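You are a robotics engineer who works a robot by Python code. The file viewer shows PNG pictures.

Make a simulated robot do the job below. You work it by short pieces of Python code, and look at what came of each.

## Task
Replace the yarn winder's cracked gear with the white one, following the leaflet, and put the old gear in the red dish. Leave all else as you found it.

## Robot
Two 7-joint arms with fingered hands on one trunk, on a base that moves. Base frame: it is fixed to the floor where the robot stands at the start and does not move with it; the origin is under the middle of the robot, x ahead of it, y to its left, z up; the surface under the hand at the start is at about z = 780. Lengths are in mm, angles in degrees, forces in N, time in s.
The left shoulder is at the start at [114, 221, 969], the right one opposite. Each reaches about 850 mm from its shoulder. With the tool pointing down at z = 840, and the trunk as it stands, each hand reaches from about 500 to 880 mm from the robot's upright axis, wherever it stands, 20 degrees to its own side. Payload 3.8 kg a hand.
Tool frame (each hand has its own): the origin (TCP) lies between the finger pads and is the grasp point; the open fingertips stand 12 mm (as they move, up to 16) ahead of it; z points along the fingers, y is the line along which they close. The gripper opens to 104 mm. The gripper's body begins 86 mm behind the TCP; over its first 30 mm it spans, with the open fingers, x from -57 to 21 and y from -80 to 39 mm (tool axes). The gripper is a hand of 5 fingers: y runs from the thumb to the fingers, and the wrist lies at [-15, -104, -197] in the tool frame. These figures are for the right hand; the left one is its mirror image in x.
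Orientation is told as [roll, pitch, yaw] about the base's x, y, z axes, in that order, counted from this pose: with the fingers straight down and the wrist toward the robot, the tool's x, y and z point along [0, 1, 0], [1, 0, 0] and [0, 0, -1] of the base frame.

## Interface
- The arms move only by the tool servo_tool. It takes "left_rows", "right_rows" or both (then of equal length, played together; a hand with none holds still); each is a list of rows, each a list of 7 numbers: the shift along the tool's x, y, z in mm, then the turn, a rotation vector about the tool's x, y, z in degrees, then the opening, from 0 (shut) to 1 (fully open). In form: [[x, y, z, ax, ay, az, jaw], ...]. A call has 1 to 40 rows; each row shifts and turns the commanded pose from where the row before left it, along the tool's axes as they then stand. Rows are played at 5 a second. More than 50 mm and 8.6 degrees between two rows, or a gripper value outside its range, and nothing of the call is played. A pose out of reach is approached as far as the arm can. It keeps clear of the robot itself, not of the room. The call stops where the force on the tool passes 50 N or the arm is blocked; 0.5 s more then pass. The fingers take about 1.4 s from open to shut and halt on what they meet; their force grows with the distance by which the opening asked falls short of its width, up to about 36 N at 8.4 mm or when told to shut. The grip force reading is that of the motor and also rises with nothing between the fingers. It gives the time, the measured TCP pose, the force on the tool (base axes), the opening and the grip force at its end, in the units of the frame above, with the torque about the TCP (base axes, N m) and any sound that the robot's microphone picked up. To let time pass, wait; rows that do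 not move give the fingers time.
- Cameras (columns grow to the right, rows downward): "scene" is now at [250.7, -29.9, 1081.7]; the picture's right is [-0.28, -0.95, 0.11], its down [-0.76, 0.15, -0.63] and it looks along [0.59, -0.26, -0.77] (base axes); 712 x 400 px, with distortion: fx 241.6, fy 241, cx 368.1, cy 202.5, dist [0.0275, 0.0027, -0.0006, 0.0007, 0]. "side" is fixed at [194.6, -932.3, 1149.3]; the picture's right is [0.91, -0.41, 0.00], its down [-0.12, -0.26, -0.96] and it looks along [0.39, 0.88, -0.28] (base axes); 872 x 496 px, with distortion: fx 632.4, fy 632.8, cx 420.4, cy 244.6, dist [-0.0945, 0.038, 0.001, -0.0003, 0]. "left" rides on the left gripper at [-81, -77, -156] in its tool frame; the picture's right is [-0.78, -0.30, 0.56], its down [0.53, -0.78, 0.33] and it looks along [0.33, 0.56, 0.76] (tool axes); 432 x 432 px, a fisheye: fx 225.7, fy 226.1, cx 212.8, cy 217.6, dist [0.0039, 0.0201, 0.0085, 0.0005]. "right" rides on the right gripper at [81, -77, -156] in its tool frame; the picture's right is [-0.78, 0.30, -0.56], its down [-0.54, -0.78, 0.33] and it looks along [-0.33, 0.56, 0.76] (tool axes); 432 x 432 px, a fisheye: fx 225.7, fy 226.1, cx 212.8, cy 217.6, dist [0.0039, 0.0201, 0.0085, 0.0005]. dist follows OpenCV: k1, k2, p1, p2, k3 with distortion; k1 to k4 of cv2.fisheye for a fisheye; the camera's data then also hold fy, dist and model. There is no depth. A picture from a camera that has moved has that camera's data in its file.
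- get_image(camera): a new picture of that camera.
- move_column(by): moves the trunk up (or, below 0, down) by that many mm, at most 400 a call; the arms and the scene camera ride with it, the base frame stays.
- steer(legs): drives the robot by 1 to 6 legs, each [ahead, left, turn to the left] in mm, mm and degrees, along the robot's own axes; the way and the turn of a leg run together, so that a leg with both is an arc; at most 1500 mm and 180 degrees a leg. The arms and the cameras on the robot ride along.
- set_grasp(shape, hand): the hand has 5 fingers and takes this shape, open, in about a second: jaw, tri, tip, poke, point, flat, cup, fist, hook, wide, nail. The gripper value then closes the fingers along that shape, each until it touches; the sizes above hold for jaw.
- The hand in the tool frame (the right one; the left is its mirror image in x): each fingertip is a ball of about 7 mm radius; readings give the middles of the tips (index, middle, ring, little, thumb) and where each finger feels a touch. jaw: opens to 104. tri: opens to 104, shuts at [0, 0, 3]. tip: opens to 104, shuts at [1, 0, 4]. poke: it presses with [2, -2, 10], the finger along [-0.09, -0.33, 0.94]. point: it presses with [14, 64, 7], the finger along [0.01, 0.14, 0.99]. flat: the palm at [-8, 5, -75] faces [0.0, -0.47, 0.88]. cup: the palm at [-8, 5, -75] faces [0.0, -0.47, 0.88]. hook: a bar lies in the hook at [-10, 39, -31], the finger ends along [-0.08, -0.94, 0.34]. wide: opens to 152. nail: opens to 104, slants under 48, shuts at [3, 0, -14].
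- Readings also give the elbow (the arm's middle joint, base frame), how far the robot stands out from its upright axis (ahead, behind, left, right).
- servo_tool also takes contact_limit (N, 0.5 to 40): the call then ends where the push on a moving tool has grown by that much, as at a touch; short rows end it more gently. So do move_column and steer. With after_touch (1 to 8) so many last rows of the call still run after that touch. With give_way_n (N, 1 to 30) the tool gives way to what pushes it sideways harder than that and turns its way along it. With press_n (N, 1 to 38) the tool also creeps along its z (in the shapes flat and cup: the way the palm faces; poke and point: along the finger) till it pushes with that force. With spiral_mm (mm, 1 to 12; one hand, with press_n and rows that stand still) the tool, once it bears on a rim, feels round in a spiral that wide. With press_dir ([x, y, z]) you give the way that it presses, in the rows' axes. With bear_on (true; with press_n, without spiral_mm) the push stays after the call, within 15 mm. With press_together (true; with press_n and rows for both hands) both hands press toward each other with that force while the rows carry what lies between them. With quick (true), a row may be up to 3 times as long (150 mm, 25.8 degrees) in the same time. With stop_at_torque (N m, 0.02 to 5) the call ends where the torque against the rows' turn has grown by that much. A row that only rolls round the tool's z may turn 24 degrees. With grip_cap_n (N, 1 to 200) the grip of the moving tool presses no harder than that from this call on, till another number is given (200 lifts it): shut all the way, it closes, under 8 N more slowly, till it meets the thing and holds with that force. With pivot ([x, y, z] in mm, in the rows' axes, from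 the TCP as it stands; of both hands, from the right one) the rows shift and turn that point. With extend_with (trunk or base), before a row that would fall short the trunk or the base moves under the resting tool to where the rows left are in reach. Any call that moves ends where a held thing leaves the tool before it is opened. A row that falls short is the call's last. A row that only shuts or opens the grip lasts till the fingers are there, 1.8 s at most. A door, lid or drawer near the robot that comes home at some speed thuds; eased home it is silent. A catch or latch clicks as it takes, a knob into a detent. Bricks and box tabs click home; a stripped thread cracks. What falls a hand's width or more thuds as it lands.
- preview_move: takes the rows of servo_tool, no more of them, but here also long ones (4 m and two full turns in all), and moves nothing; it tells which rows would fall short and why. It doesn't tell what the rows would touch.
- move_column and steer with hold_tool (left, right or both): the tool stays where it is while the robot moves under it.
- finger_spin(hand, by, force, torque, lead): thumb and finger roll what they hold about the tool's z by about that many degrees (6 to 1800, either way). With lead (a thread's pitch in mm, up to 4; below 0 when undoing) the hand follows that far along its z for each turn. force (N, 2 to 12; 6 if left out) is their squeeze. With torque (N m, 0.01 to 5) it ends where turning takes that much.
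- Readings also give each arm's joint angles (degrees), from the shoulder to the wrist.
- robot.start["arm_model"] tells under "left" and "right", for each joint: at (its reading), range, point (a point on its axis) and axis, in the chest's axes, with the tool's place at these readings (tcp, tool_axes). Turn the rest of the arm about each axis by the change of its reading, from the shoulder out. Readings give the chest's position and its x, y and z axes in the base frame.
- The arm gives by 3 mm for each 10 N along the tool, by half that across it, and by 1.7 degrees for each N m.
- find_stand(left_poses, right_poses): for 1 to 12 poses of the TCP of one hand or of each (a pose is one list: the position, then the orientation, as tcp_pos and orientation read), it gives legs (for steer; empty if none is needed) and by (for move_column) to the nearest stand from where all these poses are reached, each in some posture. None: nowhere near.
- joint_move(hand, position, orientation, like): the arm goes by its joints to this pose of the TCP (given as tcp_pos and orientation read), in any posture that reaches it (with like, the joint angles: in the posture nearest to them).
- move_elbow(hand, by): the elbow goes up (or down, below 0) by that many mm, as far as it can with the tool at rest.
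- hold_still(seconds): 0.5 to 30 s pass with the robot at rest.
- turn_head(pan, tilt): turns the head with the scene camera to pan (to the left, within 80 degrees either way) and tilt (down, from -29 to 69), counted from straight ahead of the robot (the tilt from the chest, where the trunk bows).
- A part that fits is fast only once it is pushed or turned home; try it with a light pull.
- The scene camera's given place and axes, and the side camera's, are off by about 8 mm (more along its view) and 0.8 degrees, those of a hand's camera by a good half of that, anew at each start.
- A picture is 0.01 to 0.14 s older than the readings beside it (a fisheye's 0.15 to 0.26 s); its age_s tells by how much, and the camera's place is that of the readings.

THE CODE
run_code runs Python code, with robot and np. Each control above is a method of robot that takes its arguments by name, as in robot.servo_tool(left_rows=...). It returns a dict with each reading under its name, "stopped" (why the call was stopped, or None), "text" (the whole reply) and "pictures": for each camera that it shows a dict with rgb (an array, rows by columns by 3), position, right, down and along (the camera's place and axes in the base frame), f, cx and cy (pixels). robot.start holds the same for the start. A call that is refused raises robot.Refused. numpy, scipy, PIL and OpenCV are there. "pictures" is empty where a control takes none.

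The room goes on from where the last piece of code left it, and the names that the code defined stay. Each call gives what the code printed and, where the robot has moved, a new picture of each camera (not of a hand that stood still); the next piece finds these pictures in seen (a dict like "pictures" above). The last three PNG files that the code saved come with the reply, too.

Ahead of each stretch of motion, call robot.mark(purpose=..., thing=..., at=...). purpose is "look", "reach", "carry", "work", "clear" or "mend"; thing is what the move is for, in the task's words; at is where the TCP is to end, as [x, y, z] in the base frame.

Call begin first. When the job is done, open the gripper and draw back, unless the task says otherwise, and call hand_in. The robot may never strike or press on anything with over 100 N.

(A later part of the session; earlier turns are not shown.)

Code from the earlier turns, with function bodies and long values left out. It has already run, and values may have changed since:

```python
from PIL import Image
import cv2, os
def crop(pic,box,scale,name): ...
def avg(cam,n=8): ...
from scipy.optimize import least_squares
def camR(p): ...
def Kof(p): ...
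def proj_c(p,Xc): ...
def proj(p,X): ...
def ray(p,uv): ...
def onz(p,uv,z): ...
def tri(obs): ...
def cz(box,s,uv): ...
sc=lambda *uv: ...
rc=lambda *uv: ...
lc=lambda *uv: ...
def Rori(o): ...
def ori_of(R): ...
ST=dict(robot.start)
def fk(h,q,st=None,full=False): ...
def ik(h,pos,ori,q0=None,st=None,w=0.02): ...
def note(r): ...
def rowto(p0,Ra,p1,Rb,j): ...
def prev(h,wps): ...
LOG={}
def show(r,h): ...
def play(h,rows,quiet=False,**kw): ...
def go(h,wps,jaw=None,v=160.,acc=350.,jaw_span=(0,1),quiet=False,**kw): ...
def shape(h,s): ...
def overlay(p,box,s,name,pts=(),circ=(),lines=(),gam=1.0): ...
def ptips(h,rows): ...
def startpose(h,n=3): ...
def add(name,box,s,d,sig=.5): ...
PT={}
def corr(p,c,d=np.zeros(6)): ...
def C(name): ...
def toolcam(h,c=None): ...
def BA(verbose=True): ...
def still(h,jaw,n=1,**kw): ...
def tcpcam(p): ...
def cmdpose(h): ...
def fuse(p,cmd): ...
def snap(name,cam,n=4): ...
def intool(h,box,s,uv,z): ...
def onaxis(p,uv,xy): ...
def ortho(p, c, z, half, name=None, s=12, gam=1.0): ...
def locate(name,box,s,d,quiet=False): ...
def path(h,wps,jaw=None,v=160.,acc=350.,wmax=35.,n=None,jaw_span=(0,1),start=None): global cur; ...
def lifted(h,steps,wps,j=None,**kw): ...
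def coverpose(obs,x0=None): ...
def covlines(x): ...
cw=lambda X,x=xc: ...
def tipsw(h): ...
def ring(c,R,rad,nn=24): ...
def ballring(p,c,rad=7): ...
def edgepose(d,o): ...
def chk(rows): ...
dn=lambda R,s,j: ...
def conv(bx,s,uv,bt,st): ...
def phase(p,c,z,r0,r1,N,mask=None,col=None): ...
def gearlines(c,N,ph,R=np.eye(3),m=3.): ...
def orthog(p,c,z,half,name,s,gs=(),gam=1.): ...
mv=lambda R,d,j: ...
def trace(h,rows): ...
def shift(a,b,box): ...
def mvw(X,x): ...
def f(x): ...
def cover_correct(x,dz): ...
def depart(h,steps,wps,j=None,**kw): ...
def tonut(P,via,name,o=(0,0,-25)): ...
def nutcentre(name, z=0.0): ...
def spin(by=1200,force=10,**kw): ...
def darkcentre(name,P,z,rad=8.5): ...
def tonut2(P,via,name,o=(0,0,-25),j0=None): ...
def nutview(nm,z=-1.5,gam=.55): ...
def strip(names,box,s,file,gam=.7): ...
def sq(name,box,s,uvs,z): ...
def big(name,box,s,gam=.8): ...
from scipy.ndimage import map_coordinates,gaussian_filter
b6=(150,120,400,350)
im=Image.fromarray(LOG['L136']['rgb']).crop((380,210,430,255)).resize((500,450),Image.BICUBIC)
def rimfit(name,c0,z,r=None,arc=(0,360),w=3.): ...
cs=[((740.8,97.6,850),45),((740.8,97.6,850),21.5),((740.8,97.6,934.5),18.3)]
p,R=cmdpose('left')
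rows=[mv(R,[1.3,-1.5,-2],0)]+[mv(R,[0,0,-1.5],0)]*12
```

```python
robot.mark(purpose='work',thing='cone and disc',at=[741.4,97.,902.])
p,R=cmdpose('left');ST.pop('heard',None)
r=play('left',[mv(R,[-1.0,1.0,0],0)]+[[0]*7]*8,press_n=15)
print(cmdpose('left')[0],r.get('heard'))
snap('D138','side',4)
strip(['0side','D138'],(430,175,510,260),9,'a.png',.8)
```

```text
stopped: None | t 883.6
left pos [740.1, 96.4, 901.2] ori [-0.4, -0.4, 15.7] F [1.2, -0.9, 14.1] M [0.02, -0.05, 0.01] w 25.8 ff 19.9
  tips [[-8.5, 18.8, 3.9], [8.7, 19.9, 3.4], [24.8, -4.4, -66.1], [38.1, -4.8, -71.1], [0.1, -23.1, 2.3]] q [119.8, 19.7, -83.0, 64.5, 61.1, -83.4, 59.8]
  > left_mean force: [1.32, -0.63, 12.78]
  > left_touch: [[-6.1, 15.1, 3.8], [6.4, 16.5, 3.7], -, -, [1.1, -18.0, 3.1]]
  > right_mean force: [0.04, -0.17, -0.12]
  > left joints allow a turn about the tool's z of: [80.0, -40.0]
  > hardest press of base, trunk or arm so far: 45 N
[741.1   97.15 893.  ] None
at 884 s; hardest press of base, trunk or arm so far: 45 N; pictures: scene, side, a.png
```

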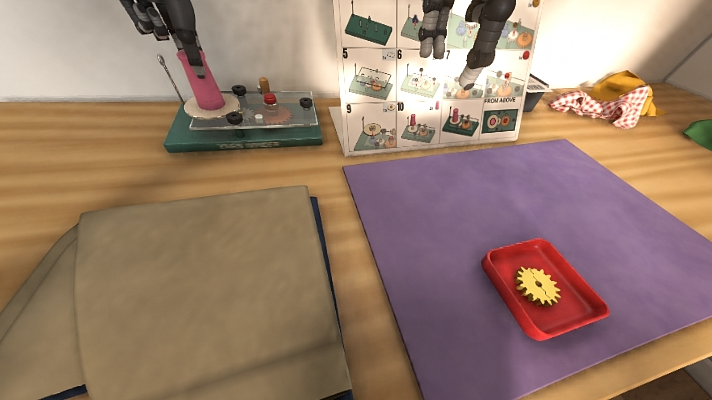

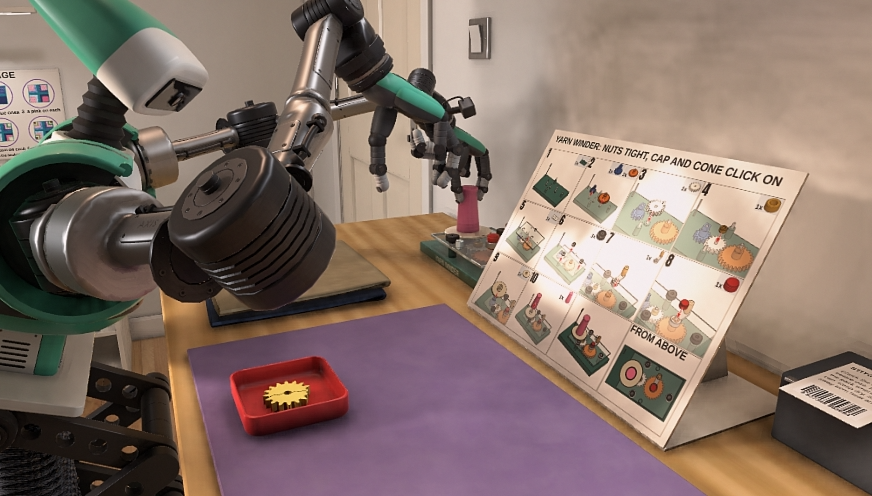

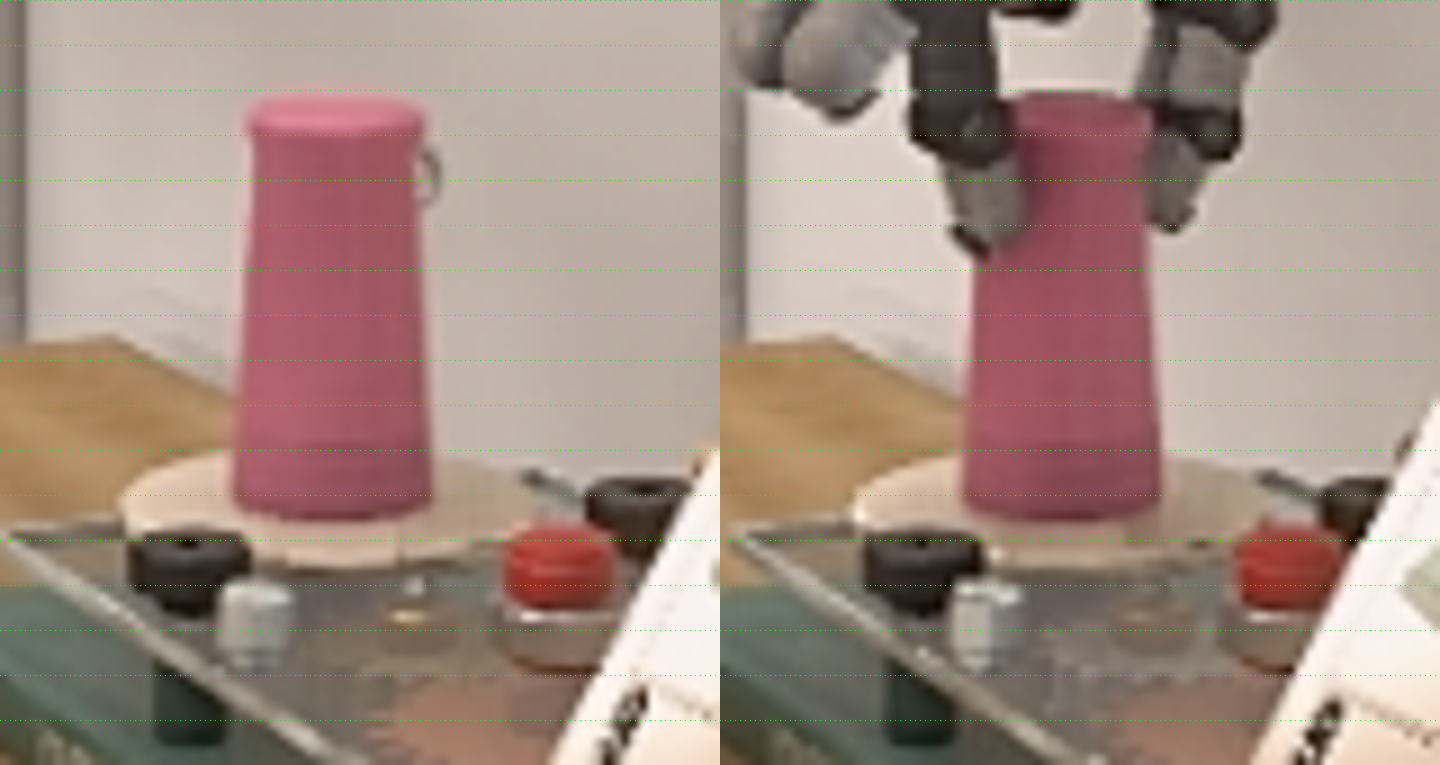

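```python
p,R=cmdpose('left');ST.pop('heard',None)
r=play('left',[mv(R,[0,0,s],0) for s in (5,4.8)]+[[0]*7],quiet=True);print(ST['left_ft_force'],cmdpose('left')[0])
assert not r['stopped']
snap('S139a','scene',4)
r=play('left',[[0,0,0,0,0,a,0] for a in (3,5,6,6,6,4.5,2.5)]+[[0]*7]*2,stop_at_torque=0.12,pivot=[0.6,-0.5,0])
snap('L139','left',8);snap('S139','scene',6)
W=np.hstack([ortho(C(k),(745,15),826,75,None,4.6) for k in ['L137','L139']]);Image.fromarray(W).save('a.png')
strip(['0scene','S139a','S139'],(225,65,300,130),6.4,'b.png',.8)
```

```text
[1.1, -0.1, 0.9] [741.1   97.15 903.  ]
stopped: None | t 886.4
left pos [741.3, 96.9, 902.6] ori [0.0, -0.3, -17.1] F [0.8, -0.3, 0.8] M [0.0, 0.0, 0.02] w 24.3 ff 20.5
  tips [[-8.3, 17.8, 4.0], [8.7, 19.9, 3.4], [24.8, -4.4, -66.1], [38.1, -4.8, -71.1], [0.1, -23.1, 2.3]] q [115.4, 25.7, -75.2, 65.6, 72.4, -72.4, 22.9]
  > left_mean force: [-0.05, -0.58, 0.68]
  > left_touch: [[-6.2, 15.1, 3.5], [7.7, 15.7, 3.9], -, -, [1.6, -18.2, 2.8]]
  > right_mean force: [0.14, 0.35, 0.02]
  > left joints allow a turn about the tool's z of: [50.0, -80.0]
  > hardest press of base, trunk or arm so far: 45 N
L139 cmd [740.8   96.95 903.  ] [ -0.     0.01 -17.01] cam-says [741.9   98.99 903.42]
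at 886 s; hardest press of base, trunk or arm so far: 45 N; pictures: scene, left, side, a.png, b.png
```

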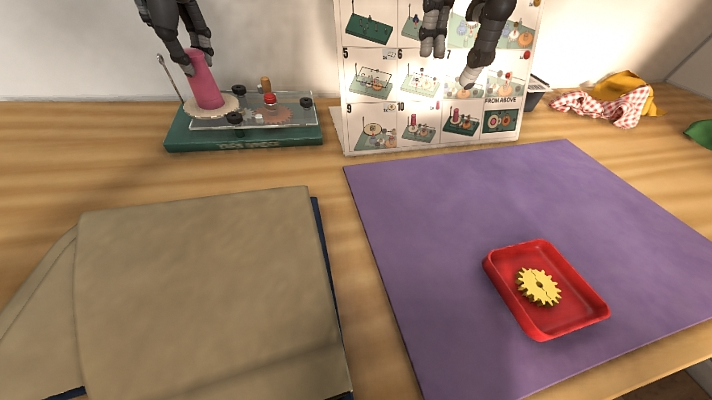

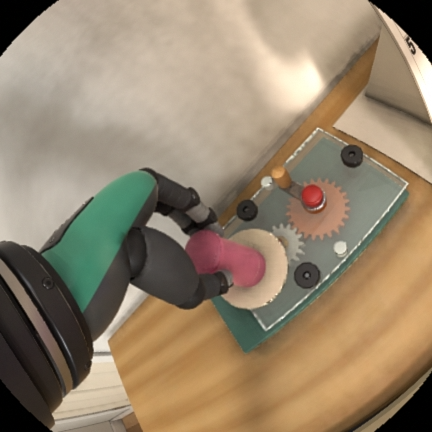

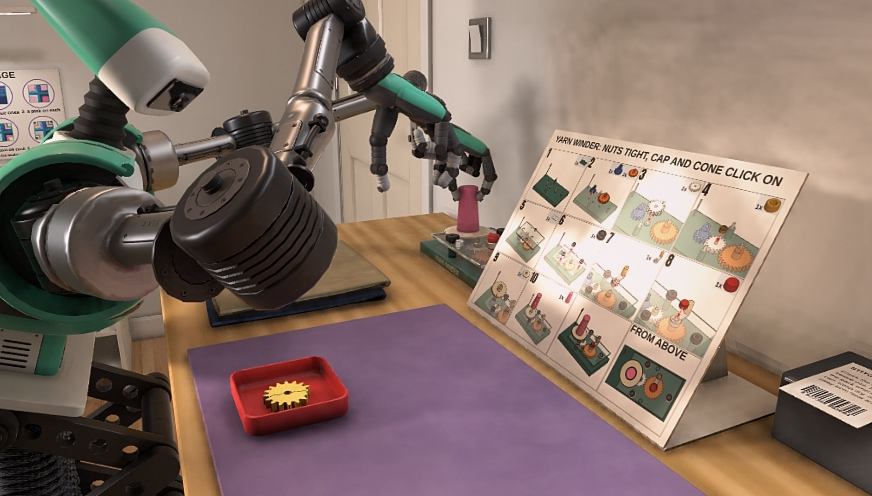

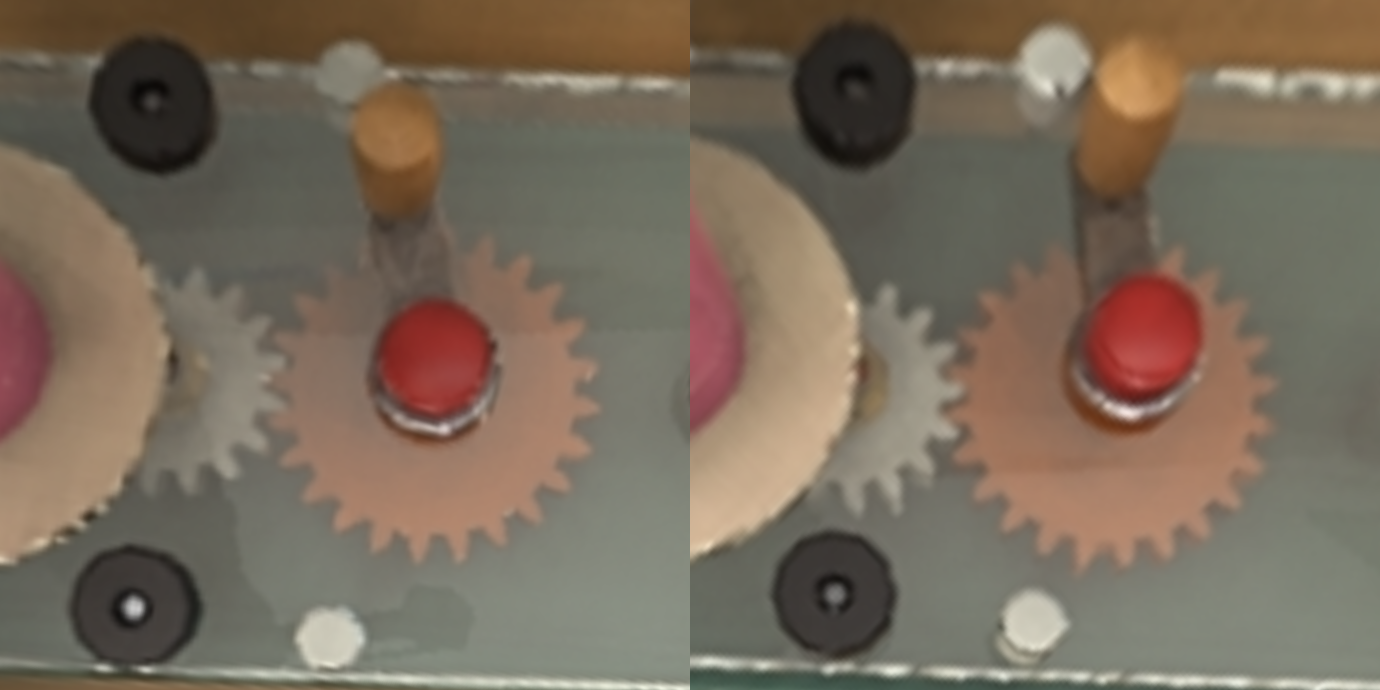

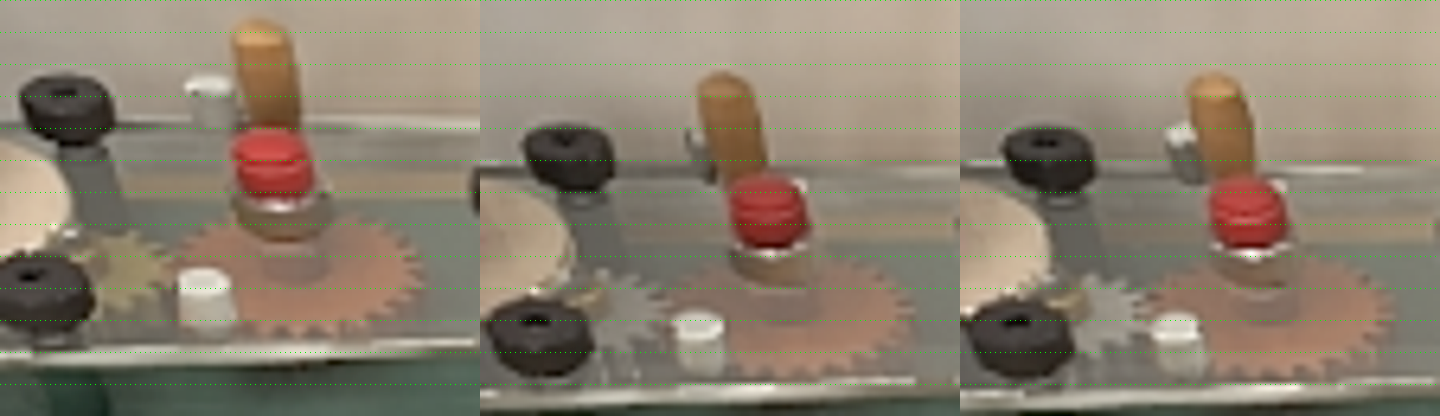

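```python
robot.mark(purpose='clear',thing='cone and disc',at=[590.,170.,985.])
r=still('left',0.56,2,quiet=True);print(r['stopped'],ST['left_gripper_width']);assert ST['left_gripper_width']>50
o=(0,0,-10)
r=depart('left',[4,9,14,16],[((728,101,968),(0,0,-16)),((660,135,985),(0,0,-10)),((590,170,985),(0,0,-5))],j=0.56,jaw=0.9,v=170,acc=320,jaw_span=(0.3,1))
still('left',0.9,1,quiet=True)
snap('L140','left',6);snap('S140','scene',6);snap('D140','side',6)
strip(['0side','D140'],(410,175,520,295),6.5,'a.png',.85)
crop(LOG['S140'],(150,35,340,165),7,'b.png')
W=np.vstack([LOG['0side']['rgb'],LOG['D140']['rgb']]);Image.fromarray(W).save('c.png')
```

```text
None 58.6
stopped: None | t 891.5
left pos [591.4, 171.0, 983.3] ori [0.0, 0.1, -5.0] F [0.0, -0.3, 0.0] M [0.01, 0.0, -0.02] w 95.5 ff 0.0
  tips [[-8.8, 53.9, 4.6], [7.8, 54.8, 4.3], [24.7, -6.6, -56.2], [37.2, -8.3, -62.1], [0.3, -55.2, 3.6]] q [124.2, 50.7, -71.7, 103.9, 77.6, -91.0, 46.5]
  > left joints allow a turn about the tool's z of: [120.0, -120.0]
  > hardest press of base, trunk or arm so far: 45 N
L140 cmd [589.95 170.05 985.  ] [ 0.    0.   -4.98] cam-says [589.51 170.53 983.78]
at 892 s; hardest press of base, trunk or arm so far: 45 N; pictures: scene, left, side, a.png, b.png, c.png
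```

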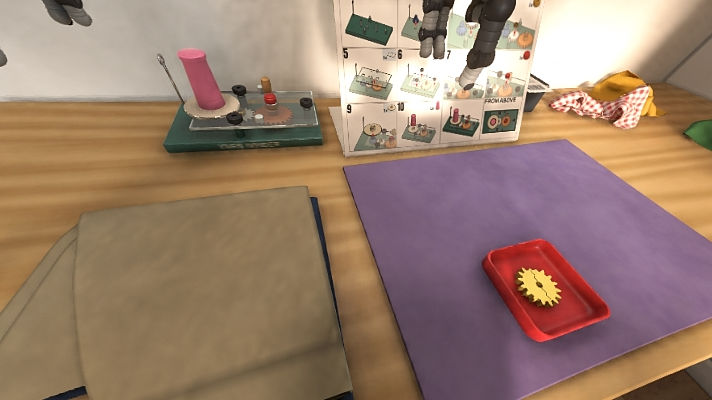

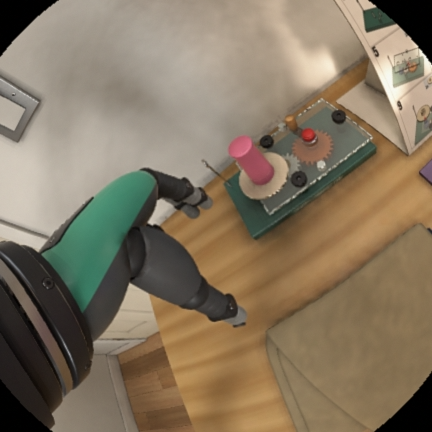

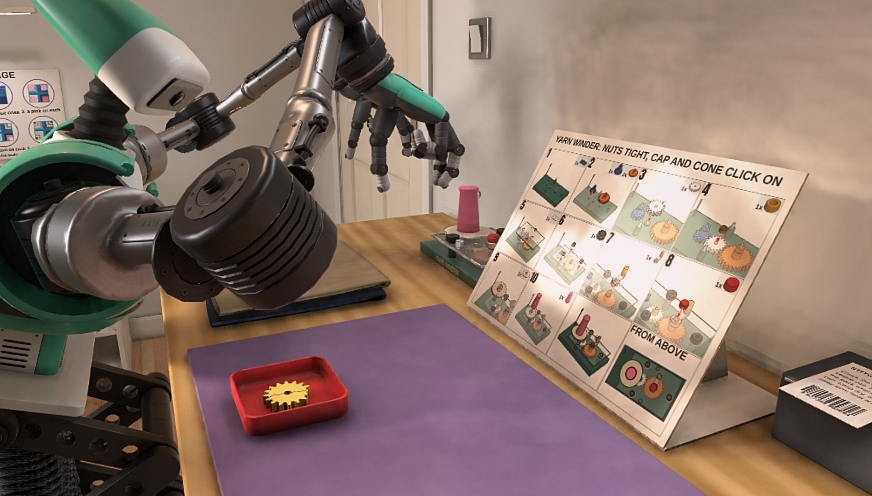

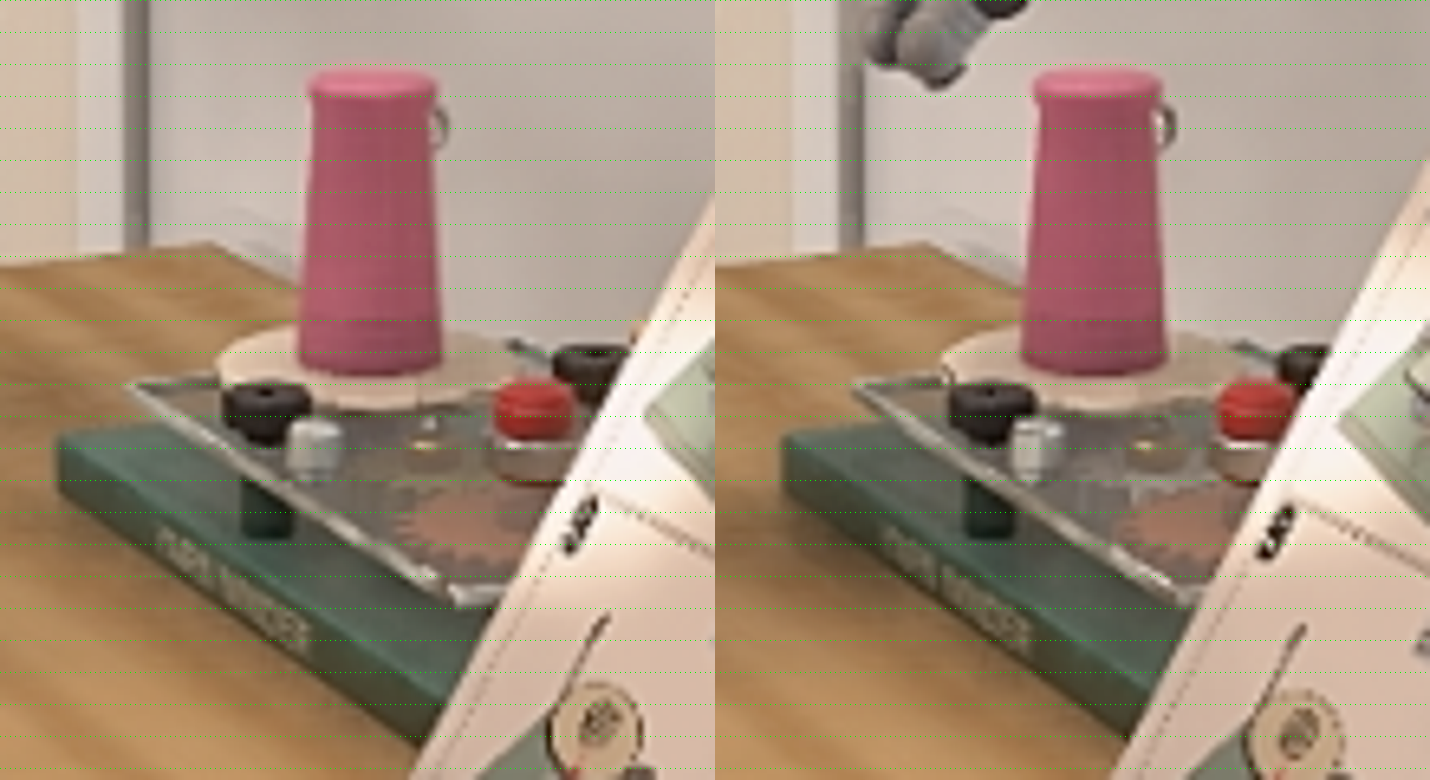

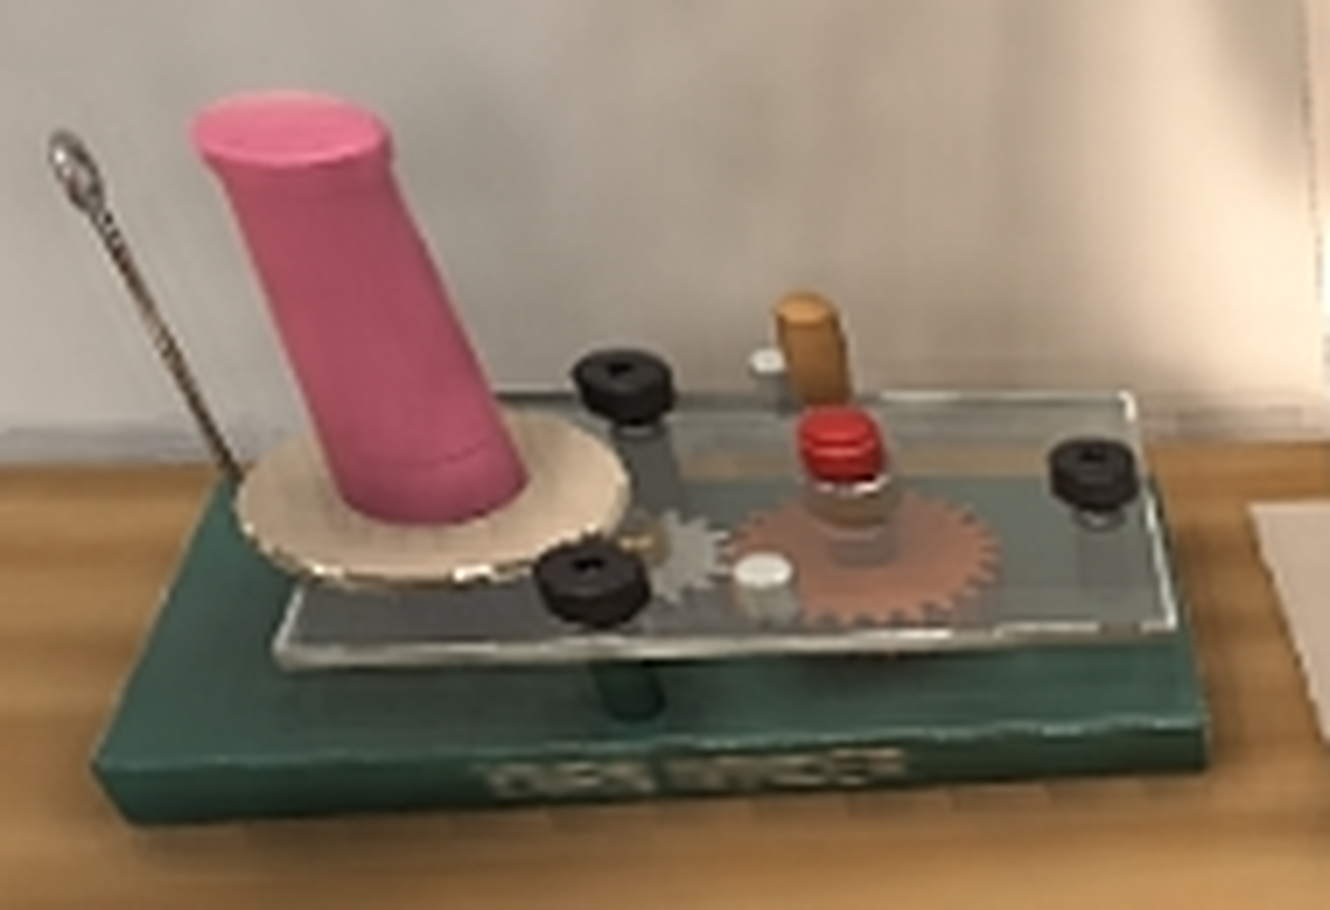

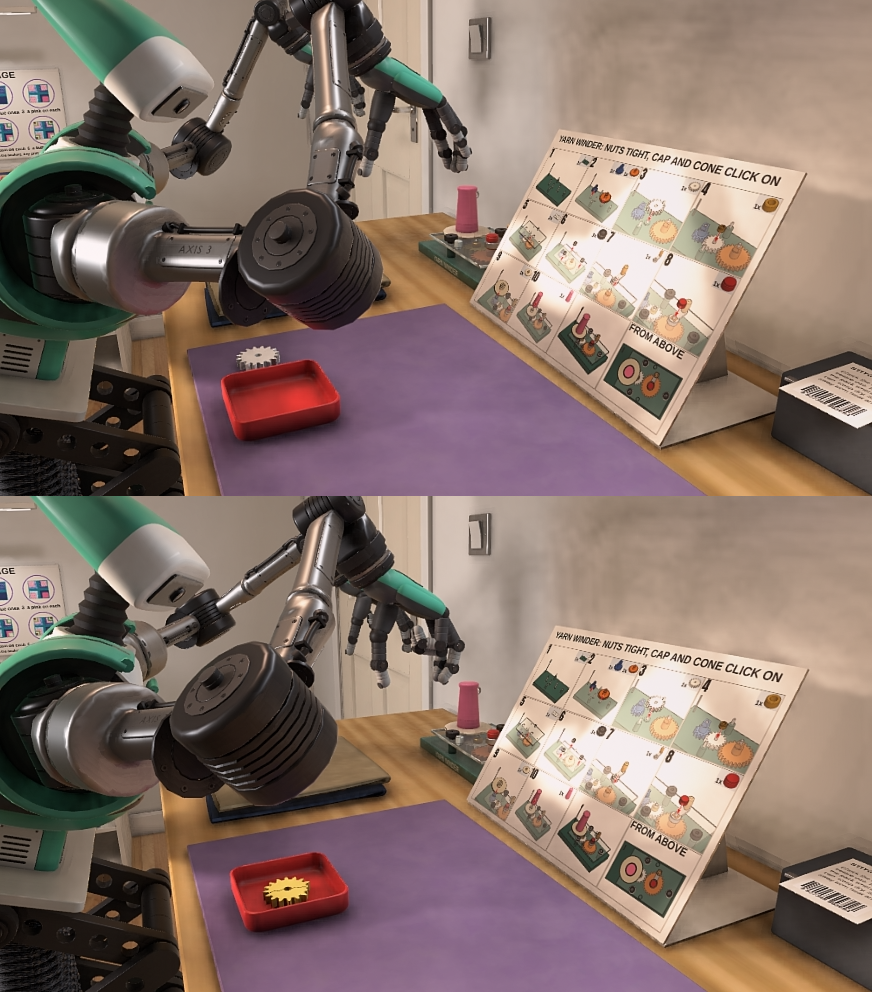

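Request:
hand_in()

```text
Handed in.
```

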